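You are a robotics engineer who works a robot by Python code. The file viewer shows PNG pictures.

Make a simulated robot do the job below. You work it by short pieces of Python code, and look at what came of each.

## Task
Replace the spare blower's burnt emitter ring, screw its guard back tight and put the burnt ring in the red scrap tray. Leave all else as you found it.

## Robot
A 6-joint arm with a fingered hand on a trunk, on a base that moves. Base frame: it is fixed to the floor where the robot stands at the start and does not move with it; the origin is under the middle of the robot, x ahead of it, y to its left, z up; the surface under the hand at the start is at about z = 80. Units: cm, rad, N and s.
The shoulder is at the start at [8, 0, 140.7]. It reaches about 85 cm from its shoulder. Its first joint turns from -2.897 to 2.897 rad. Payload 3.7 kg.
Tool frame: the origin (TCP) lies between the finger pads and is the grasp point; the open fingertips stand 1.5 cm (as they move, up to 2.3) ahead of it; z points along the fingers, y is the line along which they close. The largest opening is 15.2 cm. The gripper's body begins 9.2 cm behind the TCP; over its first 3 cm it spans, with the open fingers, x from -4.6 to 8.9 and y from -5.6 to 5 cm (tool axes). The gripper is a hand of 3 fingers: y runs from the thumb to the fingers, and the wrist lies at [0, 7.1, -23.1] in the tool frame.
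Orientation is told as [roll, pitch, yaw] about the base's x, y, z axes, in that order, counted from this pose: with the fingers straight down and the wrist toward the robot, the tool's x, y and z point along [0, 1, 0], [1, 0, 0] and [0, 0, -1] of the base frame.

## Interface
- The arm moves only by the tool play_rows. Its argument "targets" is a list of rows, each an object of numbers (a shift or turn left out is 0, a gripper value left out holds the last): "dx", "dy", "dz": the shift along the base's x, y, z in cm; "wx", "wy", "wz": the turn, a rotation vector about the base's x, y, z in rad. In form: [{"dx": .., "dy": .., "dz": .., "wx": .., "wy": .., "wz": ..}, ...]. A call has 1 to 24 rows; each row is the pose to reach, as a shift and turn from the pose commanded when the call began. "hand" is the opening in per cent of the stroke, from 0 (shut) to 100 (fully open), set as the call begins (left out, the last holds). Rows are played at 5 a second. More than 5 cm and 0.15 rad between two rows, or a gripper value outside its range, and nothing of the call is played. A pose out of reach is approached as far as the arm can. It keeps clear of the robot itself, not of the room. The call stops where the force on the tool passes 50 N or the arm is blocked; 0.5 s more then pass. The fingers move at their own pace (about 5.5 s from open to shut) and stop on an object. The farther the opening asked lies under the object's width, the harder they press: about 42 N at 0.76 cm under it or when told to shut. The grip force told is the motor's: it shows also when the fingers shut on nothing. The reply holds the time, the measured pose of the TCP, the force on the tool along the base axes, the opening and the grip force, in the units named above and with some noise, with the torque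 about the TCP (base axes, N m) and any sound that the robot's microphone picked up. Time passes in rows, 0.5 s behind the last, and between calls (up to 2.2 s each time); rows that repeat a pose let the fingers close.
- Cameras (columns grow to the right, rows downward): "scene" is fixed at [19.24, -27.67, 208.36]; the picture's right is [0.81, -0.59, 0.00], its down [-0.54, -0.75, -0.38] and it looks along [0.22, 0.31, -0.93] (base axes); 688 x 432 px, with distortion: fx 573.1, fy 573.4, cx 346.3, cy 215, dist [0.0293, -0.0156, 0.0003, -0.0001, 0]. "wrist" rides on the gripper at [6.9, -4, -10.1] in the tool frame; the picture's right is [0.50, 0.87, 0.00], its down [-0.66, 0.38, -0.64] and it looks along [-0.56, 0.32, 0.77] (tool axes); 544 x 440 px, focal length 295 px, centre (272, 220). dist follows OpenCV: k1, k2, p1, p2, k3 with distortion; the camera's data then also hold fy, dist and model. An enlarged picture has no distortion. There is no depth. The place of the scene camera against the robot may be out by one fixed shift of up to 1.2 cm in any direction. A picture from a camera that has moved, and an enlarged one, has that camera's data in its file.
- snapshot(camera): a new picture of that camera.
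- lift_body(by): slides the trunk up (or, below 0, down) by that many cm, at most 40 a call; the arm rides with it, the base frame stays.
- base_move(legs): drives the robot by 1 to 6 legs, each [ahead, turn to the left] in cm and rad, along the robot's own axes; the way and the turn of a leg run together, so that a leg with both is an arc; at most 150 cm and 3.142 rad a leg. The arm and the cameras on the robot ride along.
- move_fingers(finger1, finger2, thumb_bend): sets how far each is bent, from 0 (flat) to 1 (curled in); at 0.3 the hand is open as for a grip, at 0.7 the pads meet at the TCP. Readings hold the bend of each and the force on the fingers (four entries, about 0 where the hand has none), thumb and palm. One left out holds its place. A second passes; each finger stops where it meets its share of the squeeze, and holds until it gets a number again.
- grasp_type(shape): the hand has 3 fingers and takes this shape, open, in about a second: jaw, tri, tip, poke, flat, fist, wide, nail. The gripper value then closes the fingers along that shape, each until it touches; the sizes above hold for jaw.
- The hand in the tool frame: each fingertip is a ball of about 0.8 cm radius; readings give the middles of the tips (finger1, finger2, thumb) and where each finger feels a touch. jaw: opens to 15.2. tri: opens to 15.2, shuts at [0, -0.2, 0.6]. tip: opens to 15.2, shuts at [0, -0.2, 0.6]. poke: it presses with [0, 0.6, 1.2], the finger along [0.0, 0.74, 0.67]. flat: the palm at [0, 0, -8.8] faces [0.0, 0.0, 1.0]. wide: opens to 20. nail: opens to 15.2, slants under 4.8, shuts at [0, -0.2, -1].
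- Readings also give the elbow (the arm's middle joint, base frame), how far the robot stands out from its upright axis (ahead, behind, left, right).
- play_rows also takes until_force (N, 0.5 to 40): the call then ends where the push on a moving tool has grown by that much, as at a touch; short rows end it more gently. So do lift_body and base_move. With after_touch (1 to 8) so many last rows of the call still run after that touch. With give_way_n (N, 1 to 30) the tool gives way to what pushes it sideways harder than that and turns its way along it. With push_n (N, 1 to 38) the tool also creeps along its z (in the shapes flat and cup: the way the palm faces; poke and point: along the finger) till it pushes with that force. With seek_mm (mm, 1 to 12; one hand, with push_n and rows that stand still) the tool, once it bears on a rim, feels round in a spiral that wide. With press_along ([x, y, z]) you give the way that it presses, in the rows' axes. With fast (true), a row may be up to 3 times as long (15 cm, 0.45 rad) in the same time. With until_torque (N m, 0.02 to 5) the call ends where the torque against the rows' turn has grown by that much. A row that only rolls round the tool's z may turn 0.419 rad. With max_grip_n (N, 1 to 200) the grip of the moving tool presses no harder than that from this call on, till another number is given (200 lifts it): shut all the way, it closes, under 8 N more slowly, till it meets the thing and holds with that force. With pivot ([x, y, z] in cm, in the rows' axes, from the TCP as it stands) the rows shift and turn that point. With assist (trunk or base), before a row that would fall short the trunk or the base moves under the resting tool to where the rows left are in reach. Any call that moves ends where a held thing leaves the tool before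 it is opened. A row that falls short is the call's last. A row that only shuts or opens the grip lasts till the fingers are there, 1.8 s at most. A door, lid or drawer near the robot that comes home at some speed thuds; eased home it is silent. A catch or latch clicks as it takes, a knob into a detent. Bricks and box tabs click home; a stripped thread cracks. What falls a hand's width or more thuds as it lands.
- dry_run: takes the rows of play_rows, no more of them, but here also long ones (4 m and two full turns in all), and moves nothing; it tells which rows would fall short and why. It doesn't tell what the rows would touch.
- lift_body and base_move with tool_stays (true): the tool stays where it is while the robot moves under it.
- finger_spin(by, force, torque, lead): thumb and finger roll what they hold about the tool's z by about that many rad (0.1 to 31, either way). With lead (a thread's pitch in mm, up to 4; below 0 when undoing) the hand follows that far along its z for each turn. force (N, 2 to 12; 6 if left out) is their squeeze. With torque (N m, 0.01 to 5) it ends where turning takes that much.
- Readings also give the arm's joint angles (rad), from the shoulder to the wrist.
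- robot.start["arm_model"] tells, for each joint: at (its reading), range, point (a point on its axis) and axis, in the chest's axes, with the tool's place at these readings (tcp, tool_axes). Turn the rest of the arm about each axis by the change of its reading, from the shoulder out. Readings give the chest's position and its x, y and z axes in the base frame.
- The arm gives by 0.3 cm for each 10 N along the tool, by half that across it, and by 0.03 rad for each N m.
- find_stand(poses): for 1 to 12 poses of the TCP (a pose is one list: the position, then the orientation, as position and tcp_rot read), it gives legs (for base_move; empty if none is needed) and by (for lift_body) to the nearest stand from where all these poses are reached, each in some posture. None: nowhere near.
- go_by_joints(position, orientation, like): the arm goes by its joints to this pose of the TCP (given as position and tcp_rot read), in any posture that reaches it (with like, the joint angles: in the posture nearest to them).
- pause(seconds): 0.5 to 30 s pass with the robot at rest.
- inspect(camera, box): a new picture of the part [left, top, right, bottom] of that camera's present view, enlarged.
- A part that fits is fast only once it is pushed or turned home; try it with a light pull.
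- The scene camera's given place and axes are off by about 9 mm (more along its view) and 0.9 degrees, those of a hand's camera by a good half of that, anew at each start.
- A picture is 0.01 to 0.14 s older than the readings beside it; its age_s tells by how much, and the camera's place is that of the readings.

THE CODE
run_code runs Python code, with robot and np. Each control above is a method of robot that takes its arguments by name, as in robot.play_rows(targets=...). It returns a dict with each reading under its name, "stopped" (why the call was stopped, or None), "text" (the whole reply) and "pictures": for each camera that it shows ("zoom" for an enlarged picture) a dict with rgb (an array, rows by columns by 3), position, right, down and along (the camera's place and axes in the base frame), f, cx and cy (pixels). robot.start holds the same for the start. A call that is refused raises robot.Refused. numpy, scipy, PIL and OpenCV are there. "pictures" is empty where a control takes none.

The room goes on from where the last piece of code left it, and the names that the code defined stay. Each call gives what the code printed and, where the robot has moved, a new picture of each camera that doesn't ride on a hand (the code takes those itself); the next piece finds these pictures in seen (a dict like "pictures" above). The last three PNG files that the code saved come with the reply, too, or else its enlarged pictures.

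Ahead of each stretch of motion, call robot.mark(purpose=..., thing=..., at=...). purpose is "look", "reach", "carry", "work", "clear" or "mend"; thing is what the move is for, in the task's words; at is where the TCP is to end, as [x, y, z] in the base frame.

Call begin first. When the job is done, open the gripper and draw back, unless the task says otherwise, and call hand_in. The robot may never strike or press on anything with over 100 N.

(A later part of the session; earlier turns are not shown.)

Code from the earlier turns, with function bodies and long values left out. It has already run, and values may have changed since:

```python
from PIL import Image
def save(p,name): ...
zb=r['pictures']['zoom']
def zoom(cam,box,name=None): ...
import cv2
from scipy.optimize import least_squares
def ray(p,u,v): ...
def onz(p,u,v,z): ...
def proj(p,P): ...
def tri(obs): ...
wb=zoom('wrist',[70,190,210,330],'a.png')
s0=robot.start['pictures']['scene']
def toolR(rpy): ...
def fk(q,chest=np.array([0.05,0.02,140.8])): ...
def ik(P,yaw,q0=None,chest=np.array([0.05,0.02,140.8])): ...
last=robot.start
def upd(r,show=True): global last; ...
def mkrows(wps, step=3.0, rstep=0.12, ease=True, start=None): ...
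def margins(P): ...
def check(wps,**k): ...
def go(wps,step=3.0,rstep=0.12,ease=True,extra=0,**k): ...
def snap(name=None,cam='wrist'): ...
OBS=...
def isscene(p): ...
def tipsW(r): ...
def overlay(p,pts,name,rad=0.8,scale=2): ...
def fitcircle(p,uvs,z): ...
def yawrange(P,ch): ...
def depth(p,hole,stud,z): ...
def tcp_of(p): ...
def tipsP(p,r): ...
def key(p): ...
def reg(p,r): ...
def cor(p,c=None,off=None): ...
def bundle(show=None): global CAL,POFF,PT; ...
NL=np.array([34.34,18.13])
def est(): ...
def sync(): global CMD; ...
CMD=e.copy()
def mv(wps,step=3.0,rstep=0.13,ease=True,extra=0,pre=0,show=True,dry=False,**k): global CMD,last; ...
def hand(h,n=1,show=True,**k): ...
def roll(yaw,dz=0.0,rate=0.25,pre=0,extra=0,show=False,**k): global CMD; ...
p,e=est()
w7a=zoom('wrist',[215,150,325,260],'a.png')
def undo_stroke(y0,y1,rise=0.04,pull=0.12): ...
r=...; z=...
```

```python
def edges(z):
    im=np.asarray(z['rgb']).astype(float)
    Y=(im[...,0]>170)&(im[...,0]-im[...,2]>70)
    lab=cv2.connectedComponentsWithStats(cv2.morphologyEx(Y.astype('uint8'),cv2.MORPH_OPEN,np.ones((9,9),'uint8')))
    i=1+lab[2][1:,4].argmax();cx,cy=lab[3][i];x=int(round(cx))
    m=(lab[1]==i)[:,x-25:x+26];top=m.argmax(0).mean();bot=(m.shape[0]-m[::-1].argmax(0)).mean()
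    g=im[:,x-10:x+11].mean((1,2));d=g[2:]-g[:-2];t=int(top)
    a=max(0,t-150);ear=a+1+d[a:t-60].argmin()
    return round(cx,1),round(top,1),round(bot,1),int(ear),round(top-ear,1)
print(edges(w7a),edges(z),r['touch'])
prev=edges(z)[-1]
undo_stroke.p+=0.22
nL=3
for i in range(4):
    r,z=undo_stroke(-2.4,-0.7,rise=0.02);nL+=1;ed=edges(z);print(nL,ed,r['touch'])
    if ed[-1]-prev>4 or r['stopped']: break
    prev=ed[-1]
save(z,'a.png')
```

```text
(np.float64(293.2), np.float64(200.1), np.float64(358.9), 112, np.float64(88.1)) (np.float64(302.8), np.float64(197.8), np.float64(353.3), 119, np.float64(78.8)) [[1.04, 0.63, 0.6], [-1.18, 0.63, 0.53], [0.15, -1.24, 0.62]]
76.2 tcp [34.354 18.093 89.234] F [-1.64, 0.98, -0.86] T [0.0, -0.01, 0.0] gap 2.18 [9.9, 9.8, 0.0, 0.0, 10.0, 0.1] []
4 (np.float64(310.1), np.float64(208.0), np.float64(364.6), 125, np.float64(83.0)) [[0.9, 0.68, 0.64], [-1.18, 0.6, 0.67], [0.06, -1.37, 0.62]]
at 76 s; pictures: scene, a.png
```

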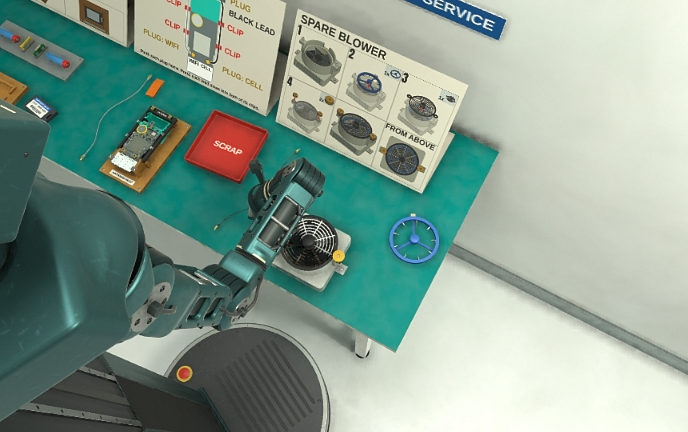

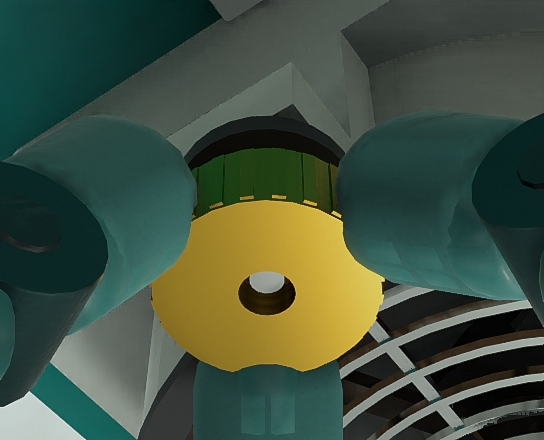

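```python
def edges(z):
    im=np.asarray(z['rgb']).astype(float)[:,250:266].mean(1)
    y=im[:,0]-im[:,2];t=170+np.argmax(np.convolve(y[170:]>85,np.ones(10),'valid')>=10);top=t-(y[t]-85)/(y[t]-y[t-1])
    g=im.mean(1);k=70+np.argmax(g[70:]<62);ear=k-(62-g[k])/(g[k-1]-g[k])
    return round(float(ear),1),round(float(top),1),round(float(top-ear),1)
print(edges(w7a),edges(dict(rgb=np.array(Image.open('b.png')))),edges(z))
prev=edges(z)[-1]
assert 80<prev<90
for i in range(5):
    r,z=undo_stroke(-2.4,-0.7,rise=0.027);nL+=1;ed=edges(z);print(nL,ed,r['touch'])
    if ed[-1]-prev>3.5 or r['stopped']: break
    prev=ed[-1]
save(z,'a.png')
```

```text
(117.9, 197.6, 79.7) (110.0, 192.0, 82.1) (115.6, 200.4, 84.7)
81.8 tcp [34.262 18.066 89.151] F [-2.46, 1.08, -1.45] T [-0.03, -0.03, -0.01] gap 2.2 [10.1, 10.5, 0.1, 0.0, 10.9, 0.0] []
5 (118.9, 206.4, 87.6) [[1.14, 0.67, 0.59], [-1.13, 0.77, 0.66], [-0.06, -1.18, 0.55]]
87.8 tcp [34.38  18.112 89.239] F [-0.78, 0.57, -1.06] T [-0.03, 0.06, -0.01] gap 2.27 [6.7, 7.6, 0.1, 0.0, 7.2, 0.0] []
6 (112.8, 199.7, 86.9) [[1.13, 0.59, 0.64], [-1.11, 0.75, 0.6], [-0.01, -1.32, 0.57]]
93.7 tcp [34.388 18.108 89.284] F [-2.56, 0.13, -0.51] T [-0.01, 0.0, 0.02] gap 2.25 [9.2, 10.8, 0.0, 0.0, 9.3, 0.0] []
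7 (112.1, 199.4, 87.4) [[1.11, 0.57, 0.47], [-1.11, 0.57, 0.58], [-0.1, -1.19, 0.57]]
99.7 tcp [34.355 18.176 89.289] F [-2.17, 0.47, 0.32] T [-0.01, 0.04, -0.01] gap 2.23 [10.1, 10.2, 0.1, 0.0, 10.4, 0.1] []
8 (117.3, 207.5, 90.2) [[1.1, 0.69, 0.48], [-1.18, 0.59, 0.6], [0.06, -1.17, 0.55]]
105.9 tcp [34.366 18.196 89.377] F [-2.56, 0.1, -1.47] T [-0.01, 0.03, -0.02] gap 2.09 [9.0, 10.5, 0.1, 0.0, 11.3, 0.0] []
9 (112.5, 203.0, 90.5) [[1.0, 0.69, 0.58], [-1.22, 0.53, 0.61], [0.09, -1.19, 0.53]]
at 106 s; pictures: scene, a.png
```

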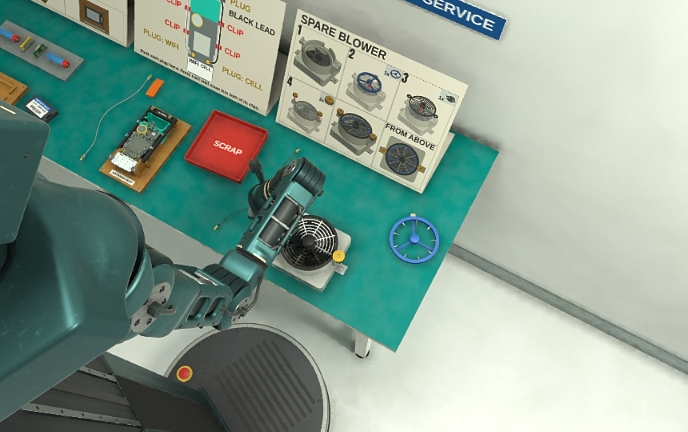

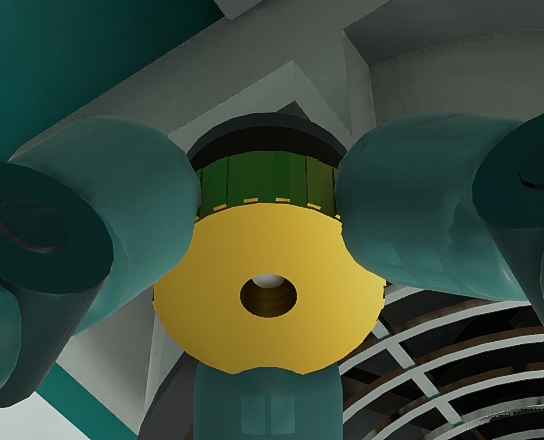

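```python
for i in range(6):
    r,z=undo_stroke(-2.4,-0.7,rise=0.027,pull=0.15);nL+=1;ed=edges(z);print(nL,ed,r['touch'])
    if ed[-1]-prev>4 or r['stopped']: break
    prev=ed[-1]
save(z,'a.png')
```

```text
111.8 tcp [34.308 18.218 89.355] F [-2.26, 1.83, -0.41] T [0.02, 0.04, 0.02] gap 2.05 [11.3, 11.3, 0.0, 0.1, 10.3, 0.0] []
10 (118.2, 209.3, 91.1) [[1.08, 0.8, 0.64], [-1.15, 0.76, 0.59], [-0.13, -1.13, 0.6]]
117.7 tcp [34.307 18.12  89.354] F [-2.79, -0.36, -1.91] T [-0.01, 0.04, -0.02] gap 2.16 [9.1, 10.6, 0.1, 0.0, 10.2, 0.0] []
11 (105.1, 198.4, 93.3) [[1.16, 0.56, 0.48], [-1.09, 0.72, 0.67], [-0.15, -1.19, 0.58]]
124.3 tcp [34.291 18.112 89.483] F [-0.72, 0.18, -0.28] T [0.0, 0.01, -0.04] gap 2.1 [10.6, 10.6, 0.1, 0.0, 10.6, 0.0] []
12 (104.7, 198.9, 94.2) [[0.98, 0.6, 0.59], [-1.11, 0.6, 0.57], [0.03, -1.25, 0.58]]
130.1 tcp [34.321 18.238 89.533] F [-2.48, 0.96, -1.57] T [0.0, 0.01, -0.05] gap 2.13 [11.2, 10.0, 0.0, 0.0, 10.3, 0.0] []
13 (106.7, 200.0, 93.3) [[1.03, 0.61, 0.52], [-1.24, 0.66, 0.67], [-0.01, -1.15, 0.48]]
136.8 tcp [34.459 18.184 89.636] F [0.19, 0.41, -0.51] T [0.0, -0.02, -0.03] gap 2.24 [7.7, 6.9, 0.0, 0.1, 8.3, 0.0] []
14 (100.8, 210.6, 109.8) [[0.98, 0.7, 0.64], [-1.29, 0.58, 0.51], [0.11, -1.15, 0.67]]
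at 137 s; pictures: scene, a.png
```

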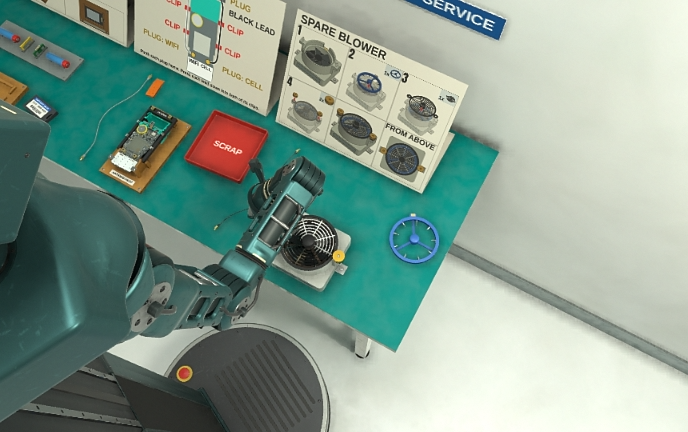

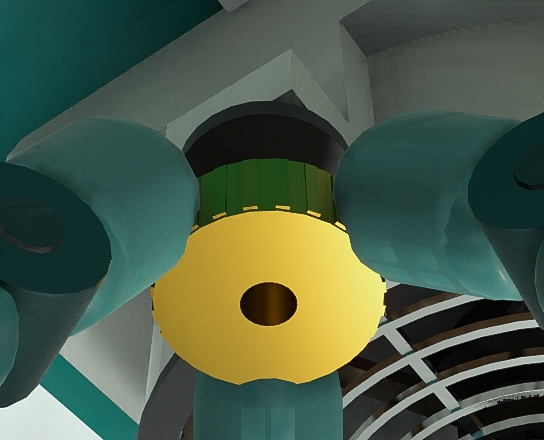

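```python
def nut_in_hand(z,uv):
    t,_,R=tcp_of(z);c=cor(z,off=0)
    s=least_squares(lambda x:proj(c,t+R@(np.array([.5,.866,0])*x[0]+[0,0,x[1]]))-uv,[0,0]);return s.x
print('nut top in tool',nut_in_hand(z,(268.5,303.5)),nut_in_hand(w7a,(271,290)))
sc=cor(s0)
BC=(PT['nutL']+PT['nutR'])[:2]/2;V=(PT['nutL']-PT['nutR'])[:2];V/=np.linalg.norm(V);U=np.array([V[1],-V[0]])
print(BC,U,np.arctan2(U[1],U[0]))
uvof=lambda P:np.array([(P[:2]-BC)@U,(P[:2]-BC)@V])
for uv in [(396,351),(499,152),(200,240),(277,121),(422,193),(260,203),(278,178)]:
    P=onz(sc,*uv,80.3);print(uv,P,uvof(P))
PL=BC+12*U+9.5*V;PR=BC+13*U-5*V;PG=BC-1*U-19*V;print(PL,PR,PG)
mv([[*NL,91.6,-0.7],[*(NL*.7+PL*.3),92.3,-1.0],[*PL,88,-1.7],[*PL,83,-1.7]],dry=True)
mv([[*PL,88,-1.7],[*PL,81.3,-1.7]],dry=True)
```

```text
nut top in tool [ 0.027 -0.176] [0.056 0.054]
[37.496 11.157] [0.911 0.413] 0.4258553038772132
(396, 351) [ 39.486 -18.542  80.3  ] [-10.456 -27.868]
(499, 152) [90.844  4.751 80.3  ] [ 45.938 -27.872]
(200, 240) [18.249 29.199 80.3  ] [-10.075  24.381]
(277, 121) [50.974 45.435 80.3  ] [26.435 25.649]
(422, 193) [68.146  7.48  80.3  ] [ 26.394 -16.01 ]
(260, 203) [34.839 28.77  80.3  ] [ 4.856 17.137]
(278, 178) [42.1   31.765 80.3  ] [12.706 16.866]
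[44.5   24.766] [51.4   11.974] [44.434 -6.559]
12 rows; margins [0.03, 0.06, 0.13, 0.22, 0.31, 0.41, 0.51, 0.62, 0.74, 0.87, 0.97, 0.89]
every row is in reach
fingertips at the last pose, as now bent (base frame): [[45.9, 23.7, 82.4], [42.7, 24.0, 82.5], [44.8, 26.6, 82.4]]
11 rows; margins [0.11, 0.2, 0.29, 0.39, 0.48, 0.58, 0.69, 0.8, 0.92, 0.88, 0.76]
every row is in reach
fingertips at the last pose, as now bent (base frame): [[45.9, 23.7, 80.7], [42.7, 24.0, 80.8], [44.8, 26.6, 80.7]]
at 137 s; pictures: scene
```

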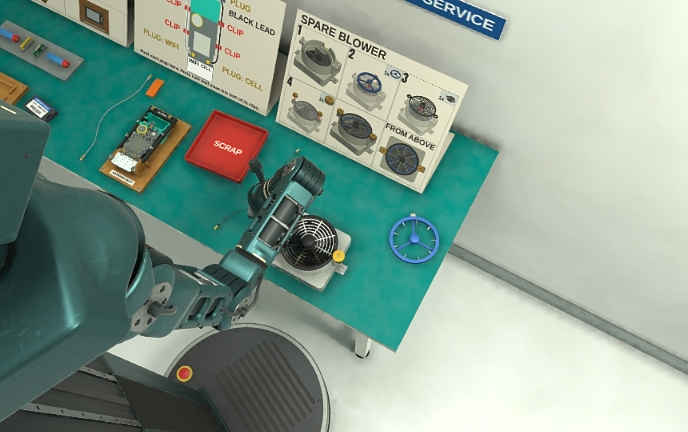

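```python
robot.mark(purpose='carry',thing="left thumb nut, to the mat",at=[float(PL[0]),float(PL[1]),81.8])
r=mv([[*NL,91.2,-0.75]],step=0.6,until_force=7)
if not r['stopped']:
    r=mv([[*(NL*.6+PL*.4),91.7,-1.1],[*PL,87.5,-1.7],[*PL,83.2,-1.7]],step=2.5)
    p,e=est();print(e);save(p,'a.png')
    r=mv([[*PL,81.2,-1.7]],step=0.2,until_force=2.5)
    p,e=est();print(e);save(p,'b.png');z8=zoom('wrist',[215,150,325,260],'c.png')
```

```text
t 138.1 pos [34.2, 18.09, 91.26] rot [0.004, 0.004, -0.75] F [-0.2, -0.2, -0.2] T [0.0, 0.0, 0.0] gap 2.24 gf 8.4 ff [7.2, 6.3, 0.0, 0.0, 7.7, 0.0] stopped None
  tips [[1.5, 0.97, 0.63], [-1.71, 0.96, 0.5], [0.01, -1.81, 0.6]] q [-0.396, 0.126, 0.0, 1.597, 0.689, -1.957, 1.335] chest [0.0, -0.06, 147.08]
  | touch: [[0.99, 0.68, 0.6], [-1.25, 0.61, 0.51], [-0.02, -1.19, 0.6]]
  | joints allow a turn about the tool's z of: [1.571, 0.0]
t 140.8 pos [44.68, 24.97, 83.19] rot [0.004, 0.004, -1.699] F [0.1, -0.2, 0.8] T [0.01, -0.01, -0.01] gap 2.17 gf 8.5 ff [8.4, 7.7, 0.1, 0.0, 8.4, 0.0] stopped None
  tips [[1.5, 0.97, 0.63], [-1.71, 0.96, 0.5], [0.01, -1.81, 0.6]] q [-0.464, 0.367, 0.0, 0.934, 0.698, -0.984, 1.857] chest [0.01, -0.05, 147.08]
  | touch: [[1.04, 0.73, 0.6], [-1.22, 0.57, 0.52], [0.09, -1.19, 0.66]]
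  | joints allow a turn about the tool's z of: [0.698, -0.698]
[44.661 24.866 83.22   0.004  0.003 -1.697]
t 143.7 pos [44.52, 24.76, 81.5] rot [0.004, 0.004, -1.699] F [0.2, 0.3, 0.1] T [-0.06, -0.02, 0.0] gap 2.25 gf 10.2 ff [8.9, 7.9, 0.0, 0.0, 9.4, 0.0] stopped stopped in row 12: the force on the tool changed by as much as was asked; the commanded pose now lies on the row's line, as far along as the tool got
  tips [[1.5, 0.97, 0.63], [-1.71, 0.96, 0.5], [0.01, -1.78, 0.5]] q [-0.461, 0.394, 0.0, 0.822, 0.738, -0.923, 1.784] chest [-0.01, -0.06, 147.08]
  | touch: [[1.01, 0.76, 0.57], [-1.3, 0.59, 0.5], [0.0, -1.19, 0.44]]
  | joints allow a turn about the tool's z of: [0.698, -0.524]
  | stopped in row 12: the force on the tool changed by as much as was asked; the commanded pose now lies on the row's line, as far along as the tool got
[44.559 24.683 81.601  0.003  0.004 -1.698]
at 144 s; pictures: scene, a.png, b.png, c.png
```

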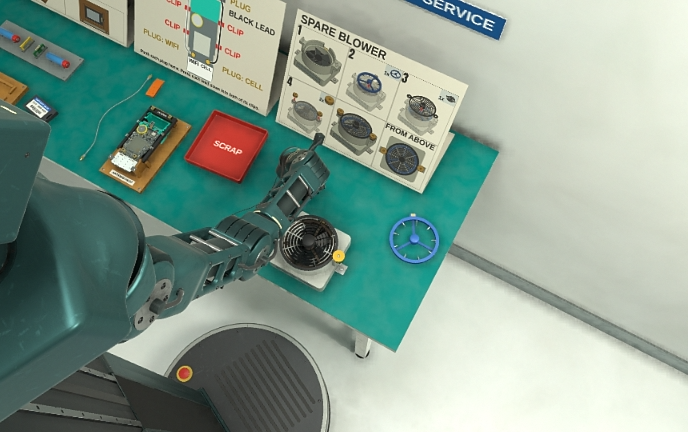

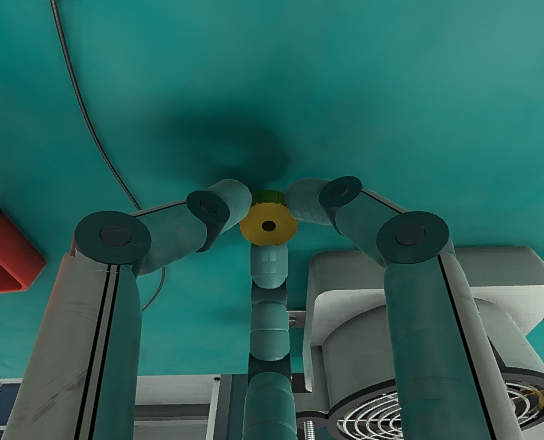

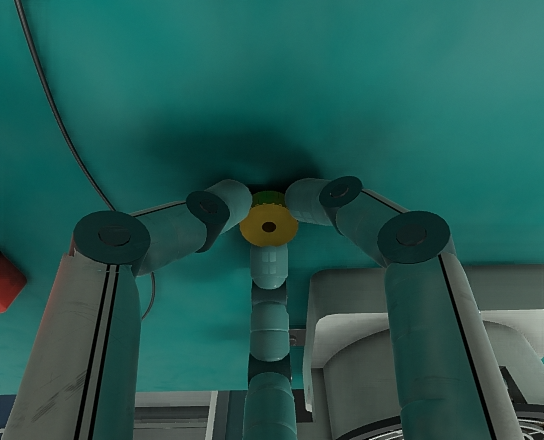

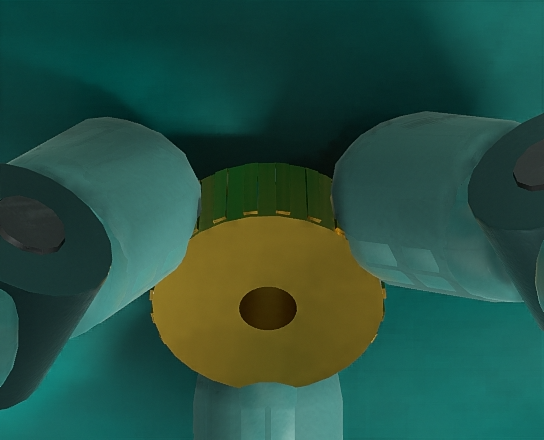

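```python
robot.mark(purpose='clear',thing="left thumb nut",at=[float(PL[0]),float(PL[1]),85])
hand(25)
p,e=est();z9=zoom('wrist',[215,150,325,260],'a.png');print(e)
NR=PT['nutR'][:2].copy()
robot.mark(purpose='reach',thing="right thumb nut of the guard",at=[float(NR[0]),float(NR[1]),89.15])
wp=[[*PL,85,-1.7],[44.2,22,92,-2.0],[41.3,8,93.3,-2.65],[*NR,91.6,-2.83]]
mv(wp,dry=True)
```

```text
t 144.9 pos [44.53, 24.77, 81.48] rot [0.004, 0.004, -1.697] F [-0.3, -0.6, -0.5] T [-0.01, -0.02, 0.01] gap 3.89 gf 0.1 ff [0.1, 0.0, 0.0, 0.0, 0.0, 0.1] stopped None
  tips [[2.32, 1.38, 0.61], [-2.46, 1.31, 0.6], [0.02, -2.68, 0.61]] q [-0.461, 0.394, 0.0, 0.82, 0.74, -0.922, 1.784] chest [0.0, -0.06, 147.08]
  | mean force: [-0.43, 0.05, 0.47]
  | joints allow a turn about the tool's z of: [0.698, -0.524]
[44.576 24.694 81.579  0.003  0.004 -1.697]
12 rows; margins [0.89, 0.91, 0.85, 0.71, 0.58, 0.47, 0.38, 0.32, 0.26, 0.19, 0.14, 0.12]
every row is in reach
fingertips at the last pose, as now bent (base frame): [[40.1, 1.7, 91.0], [38.6, 6.1, 91.0], [43.2, 5.1, 91.0]]
at 145 s; pictures: scene, a.png
```

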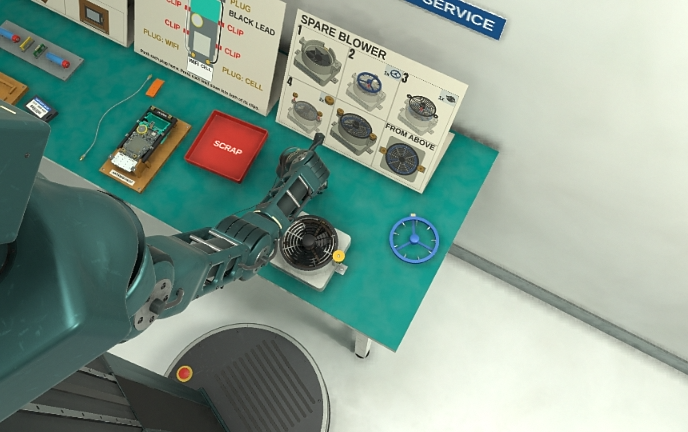

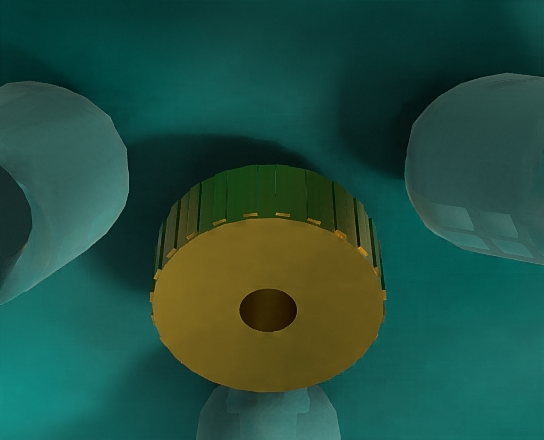

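```python
PLpose=e.copy();print(nut_in_hand(z9,(268,310)))
r=mv(wp,step=2.8)
p10,e=est();print(e);save(p10,'a.png');z10=zoom('wrist',[215,120,325,230],'b.png')
print(proj(cor(z10),PT['nutR']))
```

```text
[ 0.021 -0.285]
t 148.2 pos [40.49, 4.34, 91.69] rot [-0.002, -0.001, -2.835] F [-0.1, -0.8, 0.6] T [0.03, -0.01, 0.0] gap 3.9 gf 0.1 ff [0.0, 0.0, 0.0, 0.1, 0.1, 0.0] stopped None
  tips [[2.41, 1.45, 0.7], [-2.46, 1.31, 0.6], [0.02, -2.68, 0.61]] q [-0.08, -0.113, 0.0, 1.89, 0.162, -1.098, 2.894] chest [0.0, -0.05, 147.08]
  | joints allow a turn about the tool's z of: [0.0, -1.571]
[40.548  4.286 91.794 -0.002 -0.002 -2.835]
[265.537 266.762]
at 148 s; pictures: scene, a.png, b.png
```

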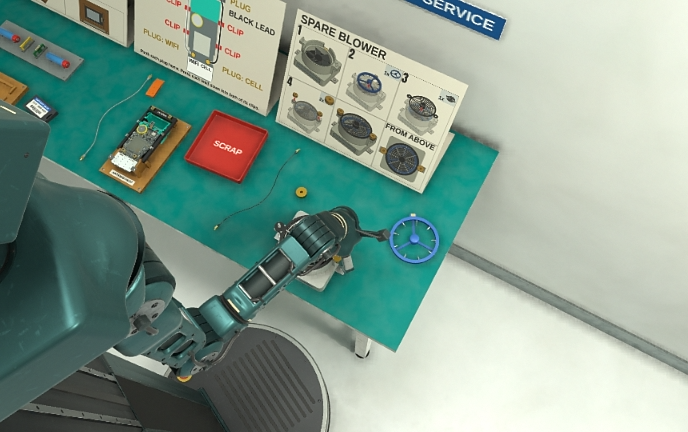

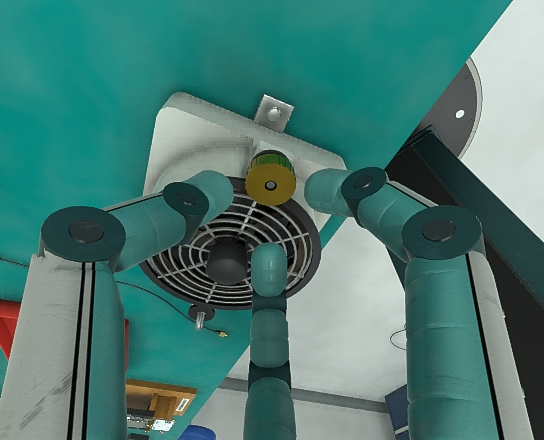

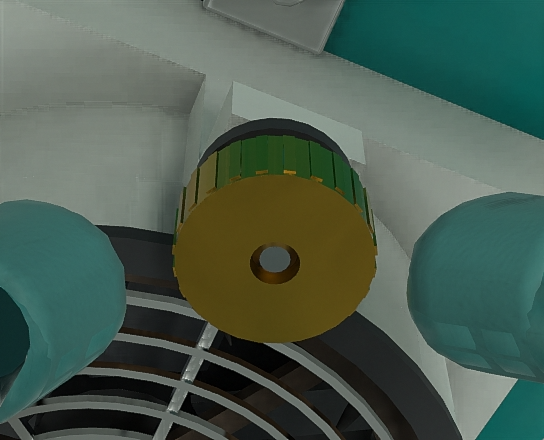

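```python
OBS['nutR'].append((z10,275,263));bundle(show=['nutL','nutR'])
NR=PT['nutR'][:2].copy()
zs=zoom('wrist',[170,285,235,345],'c.png')
CMD=(CMD+e*2)/3
r=mv([[*NR,89.1,-2.84]],step=0.8,until_force=4)
p,e=est();print(e)
z11=zoom('wrist',[215,150,325,260],'a.png')
if not r['stopped']:
    robot.mark(purpose='work',thing="unscrew the guard's right thumb nut",at=[float(NR[0]),float(NR[1]),89.7])
    r=roll(-1.15,0.027,rate=0.25,pre=1,extra=2,hand=0,max_grip_n=12,show=True)
    p,e=est();print(e)
    z12=zoom('wrist',[215,150,325,260],'b.png')
```

```text
cal [ 0.062  0.603 -0.098 -0.003  0.003  0.01   0.086 -0.492 -0.232  0.003
  0.006  0.006] rms 0.6664012914425962 max 4.66600886448065 
offs [ 0.008 -0.042 -0.115  0.035  0.132 -0.083  0.011 -0.025 -0.046 -0.004
 -0.007  0.102 -0.109 -0.071  0.052 -0.043  0.073 -0.103]
nutL [34.306 18.091 89.077] [0.054 0.058 0.103]
nutR [40.6    4.118 89.004] [0.071 0.072 0.113]
t 149.8 pos [40.67, 4.12, 88.95] rot [-0.002, -0.002, -2.834] F [-0.4, -0.4, 0.0] T [0.01, -0.03, 0.0] gap 3.9 gf 0.1 ff [0.1, 0.0, 0.1, 0.0, 0.0, 0.0] stopped None
  tips [[2.41, 1.45, 0.7], [-2.46, 1.31, 0.6], [0.02, -2.68, 0.61]] q [-0.075, -0.115, 0.0, 1.789, 0.178, -0.998, 2.868] chest [0.01, -0.07, 147.08]
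  | joints allow a turn about the tool's z of: [0.0, -1.745]
[40.689  4.18  89.031 -0.002 -0.002 -2.834]
t 153.5 pos [40.64, 4.08, 88.93] rot [0.005, 0.004, -1.145] F [0.5, -3.8, -0.3] T [0.02, 0.0, -0.05] gap 2.03 gf 12.2 ff [11.2, 11.2, 0.0, 0.0, 11.4, 0.0] stopped None
  tips [[1.57, 0.88, 0.63], [-1.62, 0.91, 0.56], [0.03, -1.8, 0.64]] q [0.07, 0.169, 0.0, 1.456, 0.654, -1.923, 1.21] chest [-0.11, -0.05, 147.27]
  | mean force: [-0.2, -3.14, 0.03]
  | touch: [[1.16, 0.7, 0.62], [-1.12, 0.55, 0.64], [-0.1, -1.09, 0.57]]
  | joints allow a turn about the tool's z of: [1.745, -0.175]
[40.668  4.097 89.048  0.005  0.004 -1.144]
at 153 s; pictures: scene, c.png, a.png, b.png
```

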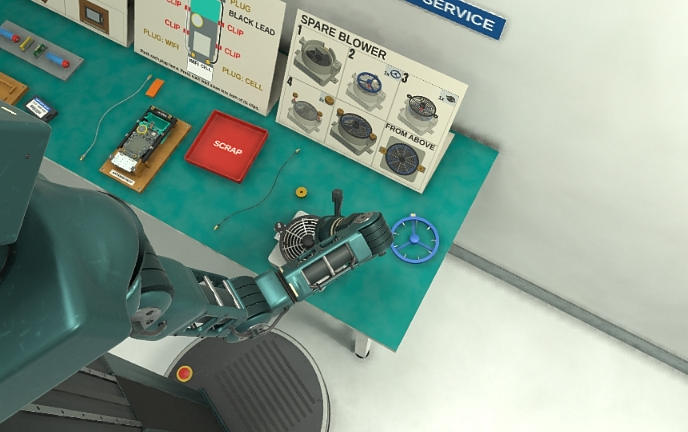

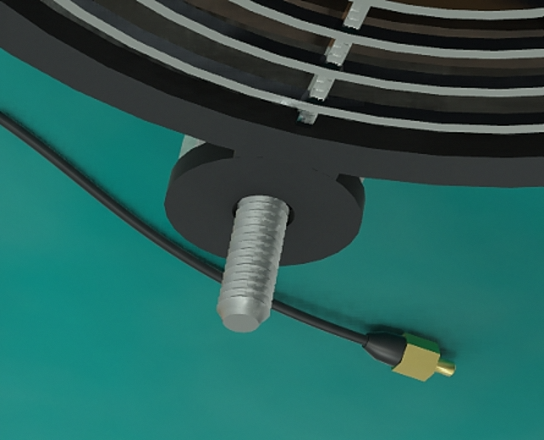

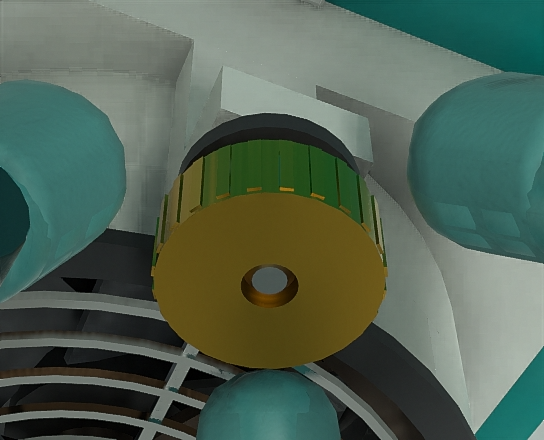

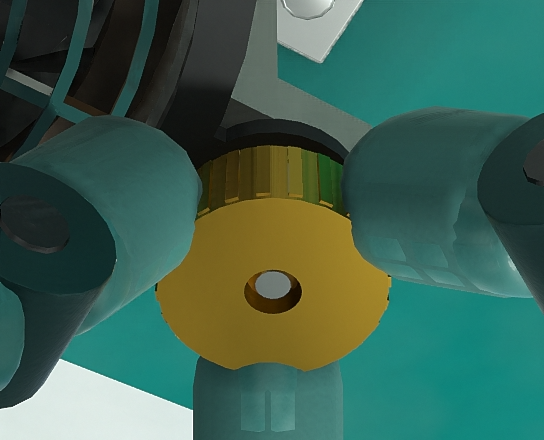

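```python
def edges(z,x0=250):
    im=np.asarray(z['rgb']).astype(float)[:,x0:x0+16].mean(1)
    y=im[:,0]-im[:,2];th=0.87*np.median(y[235:255]);t=170+np.argmax(np.convolve(y[170:]>th,np.ones(25),'valid')>=25);top=t-(y[t]-th)/(y[t]-y[t-1])
    g=im.mean(1);k=95+np.argmax(g[95:]<50);ear=k-(50-g[k])/(g[k-1]-g[k])
    return round(float(ear),1),round(float(top),1),round(float(top-ear),1)
print(edges(z12,280));nR=1;undo_stroke.p=0;prev=edges(z12,280)[-1]
for i in range(8):
    r,z=undo_stroke(-2.84,-1.12,rise=0.027,pull=0.0);nR+=1;ed=edges(z,280);print(nR,ed,r['touch'])
    if r['stopped'] or r['finger_gap']<1.8: break
    prev=ed[-1]
save(z,'a.png')
```

```text
(120.2, 198.5, 78.3)
159.2 tcp [40.629  4.034 89.131] F [-0.25, -1.26, 0.72] T [0.0, 0.0, -0.02] gap 2.07 [10.4, 11.2, 0.0, 0.0, 10.9, 0.0] []
2 (118.4, 199.2, 80.7) [[1.02, 0.7, 0.62], [-1.07, 0.65, 0.61], [0.13, -1.14, 0.55]]
165.3 tcp [40.569  4.082 89.1  ] F [0.02, -1.15, 0.41] T [-0.03, 0.0, -0.01] gap 2.16 [8.9, 7.5, 0.0, 0.0, 8.0, 0.0] []
3 (116.5, 197.5, 81.0) [[1.19, 0.83, 0.59], [-1.09, 0.59, 0.64], [0.12, -1.3, 0.51]]
171.1 tcp [40.642  4.158 89.123] F [0.11, -0.94, -0.01] T [0.02, 0.01, 0.0] gap 2.11 [10.4, 10.5, 0.1, 0.1, 11.3, 0.1] []
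4 (120.2, 203.2, 83.0) [[1.15, 0.57, 0.51], [-1.16, 0.76, 0.61], [-0.14, -1.21, 0.61]]
177.3 tcp [40.583  4.057 89.171] F [-2.56, -0.16, 0.16] T [0.01, 0.03, 0.0] gap 1.92 [10.3, 11.0, 0.0, 0.0, 13.0, 0.0] []
5 (113.8, 198.1, 84.3) [[1.21, 0.71, 0.58], [-1.09, 0.65, 0.58], [0.08, -1.19, 0.66]]
183.2 tcp [40.627  4.001 89.158] F [-0.05, -0.81, 0.07] T [-0.01, -0.06, -0.02] gap 2.25 [10.6, 10.6, 0.0, 0.0, 9.8, 0.0] []
6 (113.1, 197.3, 84.2) [[1.03, 0.66, 0.64], [-1.13, 0.67, 0.57], [0.1, -1.17, 0.5]]
189.4 tcp [40.682  4.021 89.164] F [-0.83, -1.62, 0.35] T [-0.02, 0.03, 0.01] gap 2.25 [6.9, 7.3, 0.1, 0.0, 6.2, 0.0] []
7 (115.8, 202.4, 86.6) [[1.11, 0.66, 0.62], [-1.27, 0.66, 0.49], [0.11, -1.23, 0.64]]
195.7 tcp [40.545  4.075 89.172] F [-0.58, -1.24, -1.56] T [-0.01, -0.01, -0.04] gap 2.04 [11.0, 10.0, 0.0, 0.0, 10.2, 0.1] []
8 (114.8, 203.4, 88.7) [[1.21, 0.72, 0.67], [-1.12, 0.81, 0.54], [-0.01, -1.29, 0.55]]
201.7 tcp [40.626  4.213 89.15 ] F [1.81, -2.06, -0.08] T [-0.01, -0.03, 0.0] gap 2.02 [12.3, 11.4, 0.0, 0.0, 10.5, 0.0] []
9 (115.2, 204.4, 89.2) [[1.12, 0.6, 0.57], [-1.1, 0.66, 0.55], [0.04, -1.19, 0.61]]
at 202 s; pictures: scene, a.png
```

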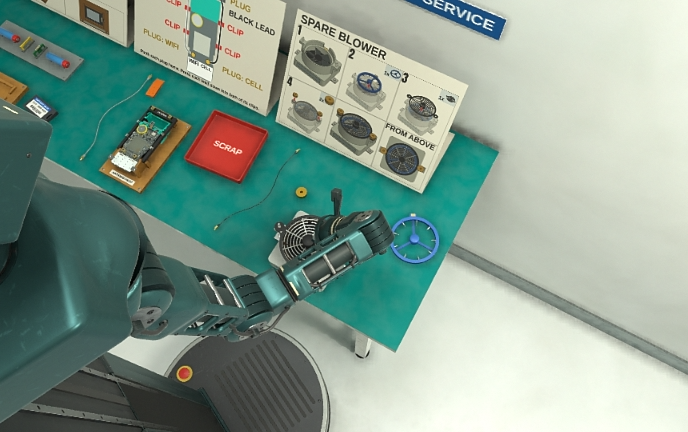

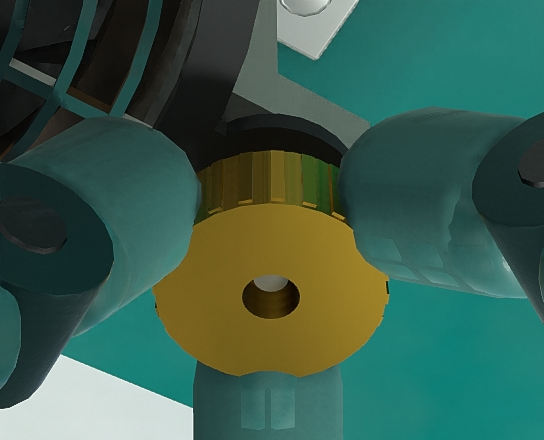

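```python
for i in range(9):
    r,z=undo_stroke(-2.84,-1.12,rise=0.035,pull=0.15 if nR>=11 else 0);nR+=1;ed=edges(z,280);print(nR,ed,r['touch'])
    if r['stopped'] or r['finger_gap']<1.8 or ed[-1]-prev>4.5: break
    prev=ed[-1]
save(z,'a.png')
```

```text
207.6 tcp [40.623  4.061 89.444] F [0.3, -0.35, -0.11] T [0.04, 0.01, -0.01] gap 2.05 [7.1, 8.4, 0.0, 0.0, 7.8, 0.1] []
10 (105.1, 193.7, 88.5) [[1.16, 0.72, 0.52], [-1.1, 0.64, 0.59], [-0.04, -1.28, 0.63]]
213.4 tcp [40.638  4.189 89.299] F [-0.28, -0.34, -0.09] T [-0.02, 0.02, -0.02] gap 2.24 [10.0, 10.1, 0.1, 0.1, 10.8, 0.1] []
11 (108.2, 198.3, 90.1) [[1.09, 0.72, 0.49], [-1.15, 0.57, 0.51], [0.1, -1.18, 0.55]]
219.3 tcp [40.622  4.139 89.552] F [-1.26, -1.74, -0.17] T [0.02, 0.01, -0.02] gap 2.14 [9.8, 11.6, 0.0, 0.1, 9.3, 0.0] []
12 (101.3, 192.2, 90.9) [[1.25, 0.81, 0.58], [-1.04, 0.62, 0.59], [0.07, -1.24, 0.65]]
225.2 tcp [40.607  4.092 89.412] F [-0.35, -0.2, -3.75] T [0.02, 0.01, -0.02] gap 2.22 [9.7, 9.8, 0.0, 0.0, 9.3, 0.1] []
13 (106.0, 199.8, 93.8) [[1.18, 0.61, 0.65], [-1.16, 0.69, 0.6], [-0.06, -1.23, 0.48]]
231.4 tcp [40.708  3.985 89.555] F [0.9, -1.27, 0.07] T [0.03, -0.02, -0.01] gap 2.16 [8.6, 7.5, 0.0, 0.1, 7.7, 0.1] []
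14 (101.5, 194.1, 92.7) [[1.08, 0.58, 0.55], [-1.12, 0.6, 0.61], [0.01, -1.22, 0.56]]
237.5 tcp [40.693  4.013 89.769] F [-0.39, -0.3, -0.02] T [-0.02, 0.02, 0.01] gap 2.13 [10.4, 9.8, 0.0, 0.0, 10.9, 0.1] []
15 (95.1, 195.1, 100.0) [[1.09, 0.65, 0.59], [-1.04, 0.57, 0.55], [0.1, -1.19, 0.63]]
at 238 s; pictures: scene, a.png
```

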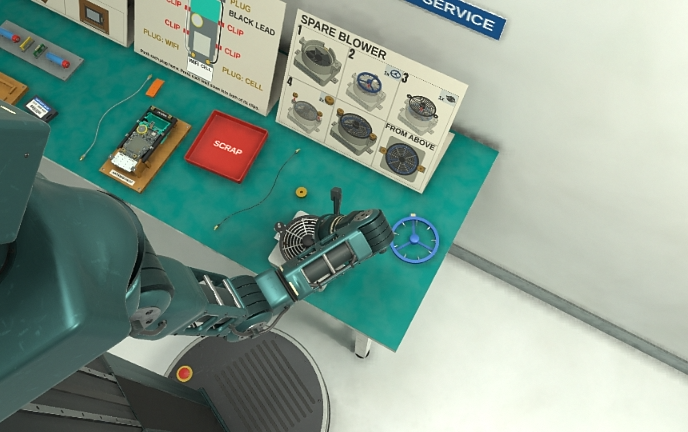

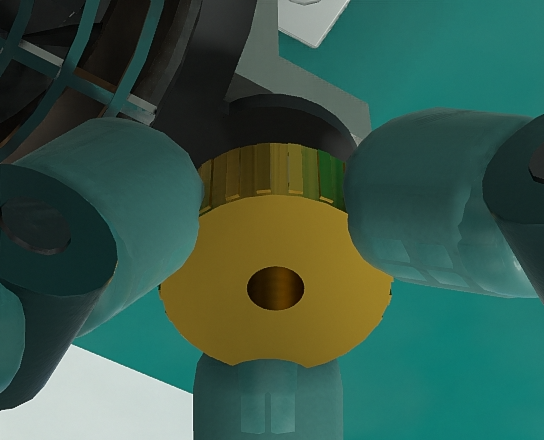

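```python
robot.mark(purpose='carry',thing="right thumb nut, to the mat",at=[float(PR[0]),float(PR[1]),81.9])
r=mv([[*NR,91.5,-1.2]],step=0.6,until_force=6)
if not r['stopped']:
    r=mv([[*(NR*.6+PR*.4),91.8,-1.55],[*PR,87.5,-2.15],[*PR,82.8,-2.2]],step=2.5)
    p,e=est();print(e);save(p,'a.png')
    r=mv([[*PR,81.3,-2.2]],step=0.2,until_force=2.5)
    p,e=est();print(e);save(p,'b.png');z13=zoom('wrist',[215,150,325,260],'c.png')
```

```text
t 238.9 pos [40.57, 4.13, 91.48] rot [0.001, 0.0, -1.203] F [0.0, -0.2, -0.1] T [0.0, -0.02, 0.0] gap 2.13 gf 11.9 ff [10.4, 9.7, 0.0, 0.0, 10.7, 0.0] stopped None
  tips [[1.57, 1.01, 0.6], [-1.6, 0.85, 0.64], [-0.07, -1.79, 0.64]] q [0.072, 0.155, 0.0, 1.569, 0.682, -1.967, 1.325] chest [0.08, -0.02, 147.2]
  | touch: [[1.06, 0.72, 0.54], [-1.06, 0.59, 0.58], [0.1, -1.23, 0.66]]
  | joints allow a turn about the tool's z of: [1.571, 0.0]
t 241.8 pos [51.34, 11.96, 82.67] rot [-0.001, 0.001, -2.199] F [0.5, -0.3, 0.2] T [0.03, -0.02, 0.0] gap 2.13 gf 12.3 ff [10.4, 9.8, 0.1, 0.0, 10.6, 0.0] stopped None
  tips [[1.62, 0.86, 0.55], [-1.6, 0.85, 0.64], [-0.07, -1.79, 0.64]] q [-0.157, 0.37, 0.0, 0.909, 0.646, -0.857, 2.032] chest [0.07, -0.01, 147.2]
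  | touch: [[1.15, 0.75, 0.63], [-1.11, 0.6, 0.57], [-0.07, -1.29, 0.62]]
  | joints allow a turn about the tool's z of: [0.524, -0.698]
[51.346 11.89  82.752 -0.002 -0.001 -2.199]
t 244.1 pos [51.45, 12.02, 81.81] rot [-0.003, 0.001, -2.201] F [0.0, 0.2, 0.9] T [-0.01, 0.02, 0.0] gap 2.15 gf 12.1 ff [10.6, 9.9, 0.0, 0.1, 11.2, 0.0] stopped stopped in row 9: the force on the tool changed by as much as was asked; the commanded pose now lies on the row's line, as far along as the tool got
  tips [[1.63, 1.03, 0.55], [-1.6, 0.85, 0.64], [-0.07, -1.79, 0.64]] q [-0.159, 0.394, 0.0, 0.829, 0.675, -0.81, 1.99] chest [0.07, -0.01, 147.2]
  | touch: [[1.13, 0.7, 0.54], [-1.13, 0.64, 0.58], [0.11, -1.22, 0.57]]
  | joints allow a turn about the tool's z of: [0.524, -0.524]
  | stopped in row 9: the force on the tool changed by as much as was asked; the commanded pose now lies on the row's line, as far along as the tool got
[51.427 11.955 81.836 -0.002 -0.001 -2.201]
at 244 s; pictures: scene, a.png, b.png, c.png
```

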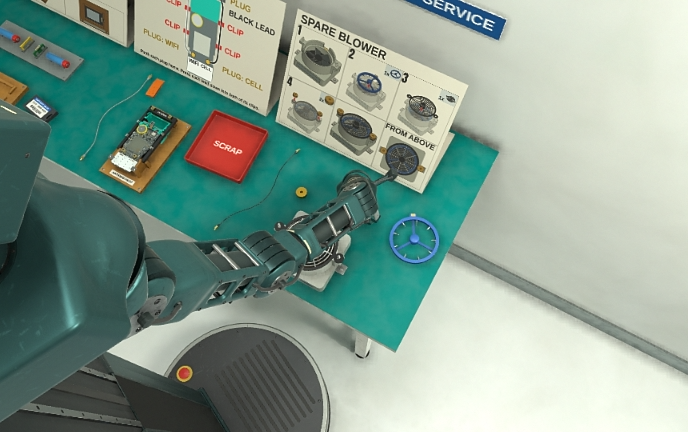

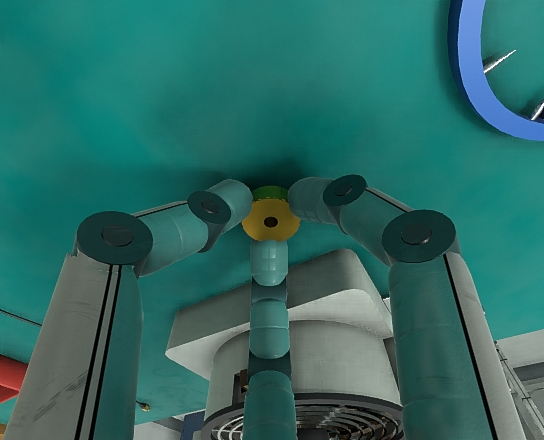

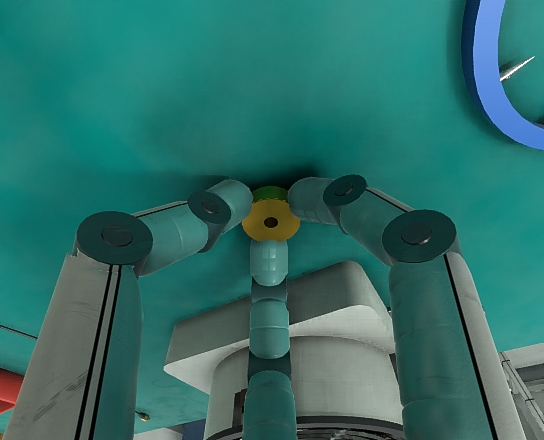

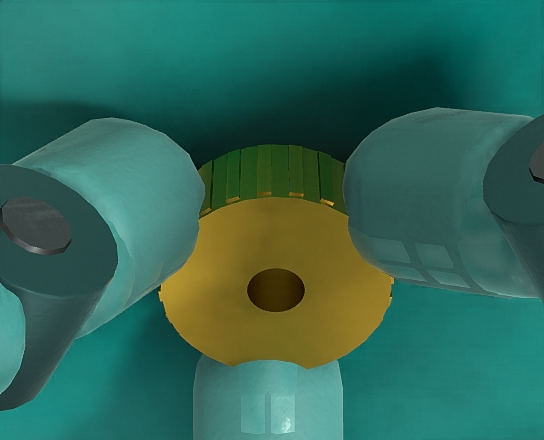

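```python
robot.mark(purpose='clear',thing="right thumb nut",at=[float(PR[0]),float(PR[1]),85])
hand(26,show=False)
p,e=est();PRpose=e.copy();z14=zoom('wrist',[215,150,325,260],'a.png');print(e)
BC=(PT['nutL']+PT['nutR'])[:2]/2
robot.mark(purpose='reach',thing="guard, by its centre knob",at=[float(BC[0]),float(BC[1]),89.2])
r=mv([[*PR,85.5,-2.2],[48.5,11.8,91.8,-2.2],[40,11.3,93.3,-2.2],[*BC,92.3,-2.2]],step=2.8)
p15,e=est();print(e);save(p15,'b.png');z15=zoom('wrist',[215,120,325,230],'c.png')
print(tri([(cor(zb),338,172),(cor(wb),245,299)]),BC)
```

```text
[51.42  11.959 81.807 -0.002 -0.002 -2.201]
t 247.5 pos [37.54, 11.04, 92.25] rot [0.005, 0.004, -2.201] F [0.1, 0.1, -0.3] T [0.0, -0.03, -0.02] gap 3.94 gf 0.1 ff [0.0, 0.1, 0.0, 0.0, 0.2, 0.1] stopped None
  tips [[2.4, 1.41, 0.6], [-2.36, 1.46, 0.6], [0.04, -2.81, 0.62]] q [-0.202, -0.115, 0.0, 1.911, 0.469, -1.269, 2.386] chest [0.09, -0.01, 147.2]
  | joints allow a turn about the tool's z of: [0.349, -1.222]
[37.554 11.044 92.273  0.004  0.003 -2.201]
(array([37.457, 11.175, 88.76 ]), [0.09, 0.09]) [37.453 11.104]
at 247 s; pictures: scene, a.png, b.png, c.png
```

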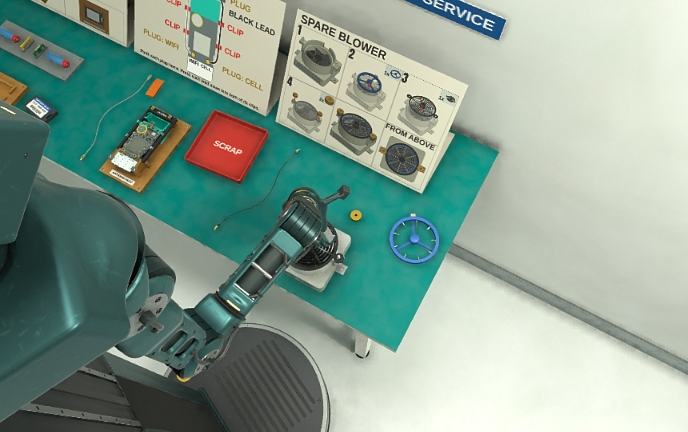

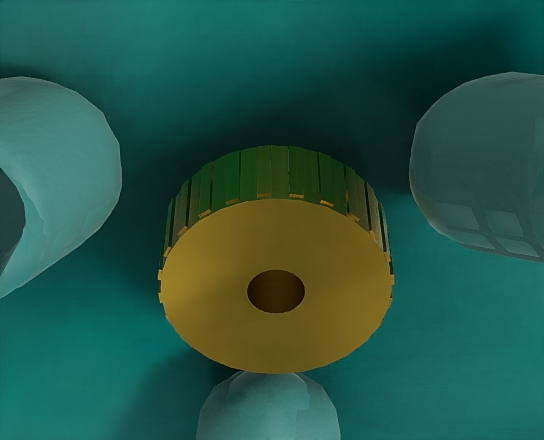

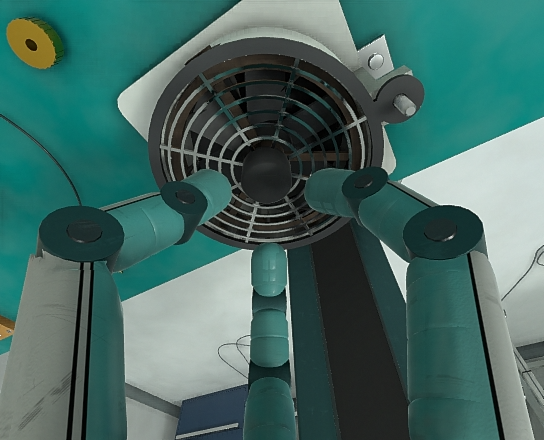

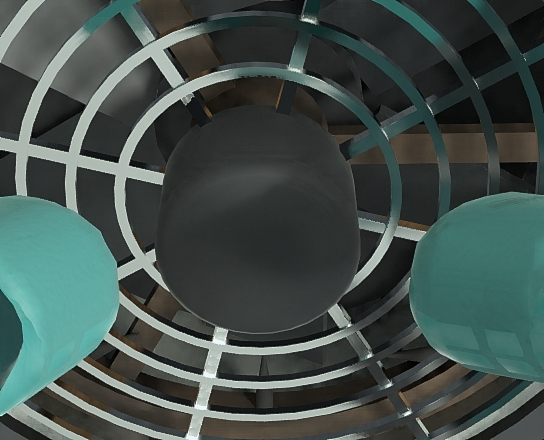

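```python
CMD=(CMD+e*2)/3
G=np.array([37.45,11.15])
r=mv([[*G,89.0,-2.2]],step=0.7,until_force=3)
p,e=est();print(e)
r=hand(0,3,max_grip_n=12)
p16,e=est();Gpose=e.copy();Gcmd=CMD.copy();print(e,CMD);save(p16,'a.png')
z16=zoom('wrist',[215,150,325,260],'b.png')
```

```text
t 249.3 pos [37.48, 11.13, 88.81] rot [0.003, 0.004, -2.201] F [0.3, -0.6, 0.8] T [0.0, 0.0, 0.01] gap 3.93 gf 0.1 ff [0.0, 0.0, 0.0, 0.0, 0.0, 0.0] stopped None
  tips [[2.4, 1.41, 0.6], [-2.36, 1.46, 0.6], [0.04, -2.81, 0.62]] q [-0.213, -0.122, 0.0, 1.789, 0.487, -1.152, 2.334] chest [0.07, -0.01, 147.2]
  | joints allow a turn about the tool's z of: [0.349, -1.396]
[37.417 11.127 88.877  0.001  0.003 -2.202]
t 250.9 pos [37.46, 11.11, 88.81] rot [0.003, 0.004, -2.201] F [0.0, -0.4, -0.5] T [0.02, -0.05, 0.02] gap 2.45 gf 8.0 ff [7.3, 6.5, 0.0, 0.1, 7.7, 0.1] stopped None
  tips [[1.73, 1.06, 0.54], [-1.59, 0.88, 0.6], [-0.04, -2.06, 0.49]] q [-0.213, -0.122, 0.0, 1.791, 0.487, -1.152, 2.332] chest [0.07, -0.01, 147.2]
  | mean force: [0.13, -0.26, 0.1]
  | touch: [[1.37, 0.66, 0.62], [-1.09, 0.79, 0.65], [-0.09, -1.38, 0.62]]
  | joints allow a turn about the tool's z of: [0.349, -1.396]
[37.4   11.112 88.875  0.001  0.003 -2.202] [37.45 11.15 89.    0.    0.   -2.2 ]
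at 251 s; pictures: scene, a.png, b.png
```

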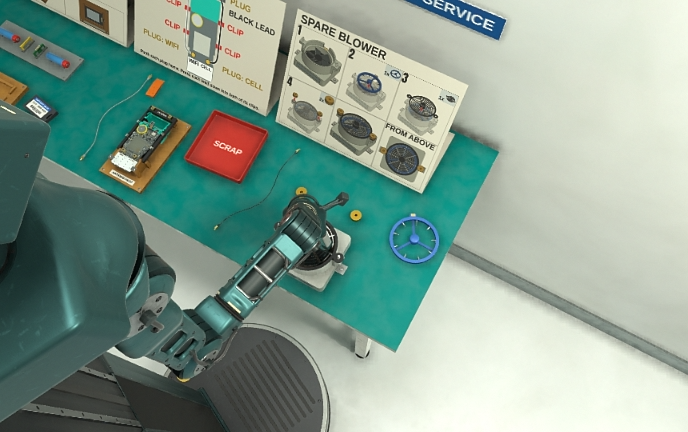

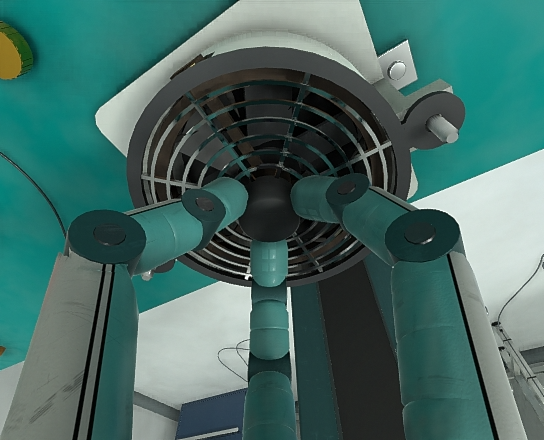

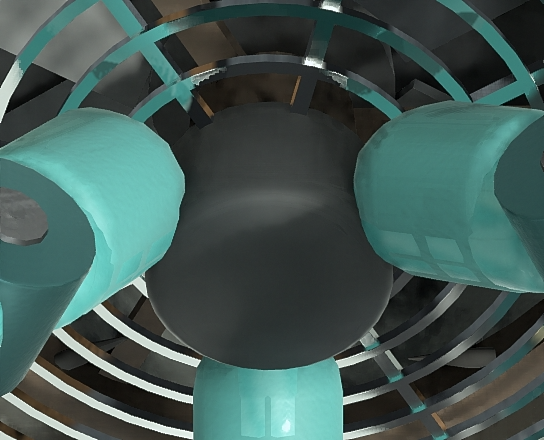

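```python
BOXR=[385,65,495,175];BOXL=[120,235,190,305]
gR0=zoom('wrist',BOXR,'a.png');gL0=zoom('wrist',BOXL)
robot.mark(purpose='carry',thing="guard, to the mat",at=[float(PG[0]),float(PG[1]),81.9])
r=mv([[*G,91.7,-2.2]],step=0.5,until_force=8)
p17,e=est();print(e);save(p17,'b.png');gR1=zoom('wrist',BOXR);gL1=zoom('wrist',BOXL)
Image.fromarray(np.vstack([np.hstack([gL0['rgb'],gR0['rgb']]),np.hstack([gL1['rgb'],gR1['rgb']])]).astype('uint8')).save('a.png')
mv([[*(G*.8+PG*.2),92.3,-2.2],[*(G*.1+PG*.9),91,-2.2],[*PG,87,-2.2],[*PG,82.8,-2.2]],step=2.5,dry=True)
```

```text
t 252.8 pos [37.37, 11.3, 91.69] rot [0.003, 0.003, -2.201] F [1.0, 0.5, -0.4] T [-0.02, 0.04, -0.03] gap 2.44 gf 8.4 ff [7.4, 6.7, 0.0, 0.1, 7.5, 0.0] stopped None
  tips [[1.73, 1.06, 0.54], [-1.59, 0.88, 0.6], [-0.04, -2.06, 0.49]] q [-0.215, -0.12, 0.0, 1.888, 0.468, -1.241, 2.386] chest [0.09, 0.0, 147.2]
  | touch: [[1.31, 0.72, 0.61], [-1.12, 0.7, 0.58], [-0.03, -1.45, 0.57]]
  | joints allow a turn about the tool's z of: [0.349, -1.222]
[37.391 11.235 91.672  0.001  0.002 -2.202]
12 rows; margins [0.65, 0.68, 0.64, 0.6, 0.57, 0.54, 0.52, 0.52, 0.57, 0.64, 0.71, 0.75]
every row is in reach
fingertips at the last pose, as now bent (base frame): [[45.3, -8.3, 82.1], [42.6, -6.3, 82.1], [45.6, -4.9, 82.1]]
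at 253 s; pictures: scene, b.png, a.png
```

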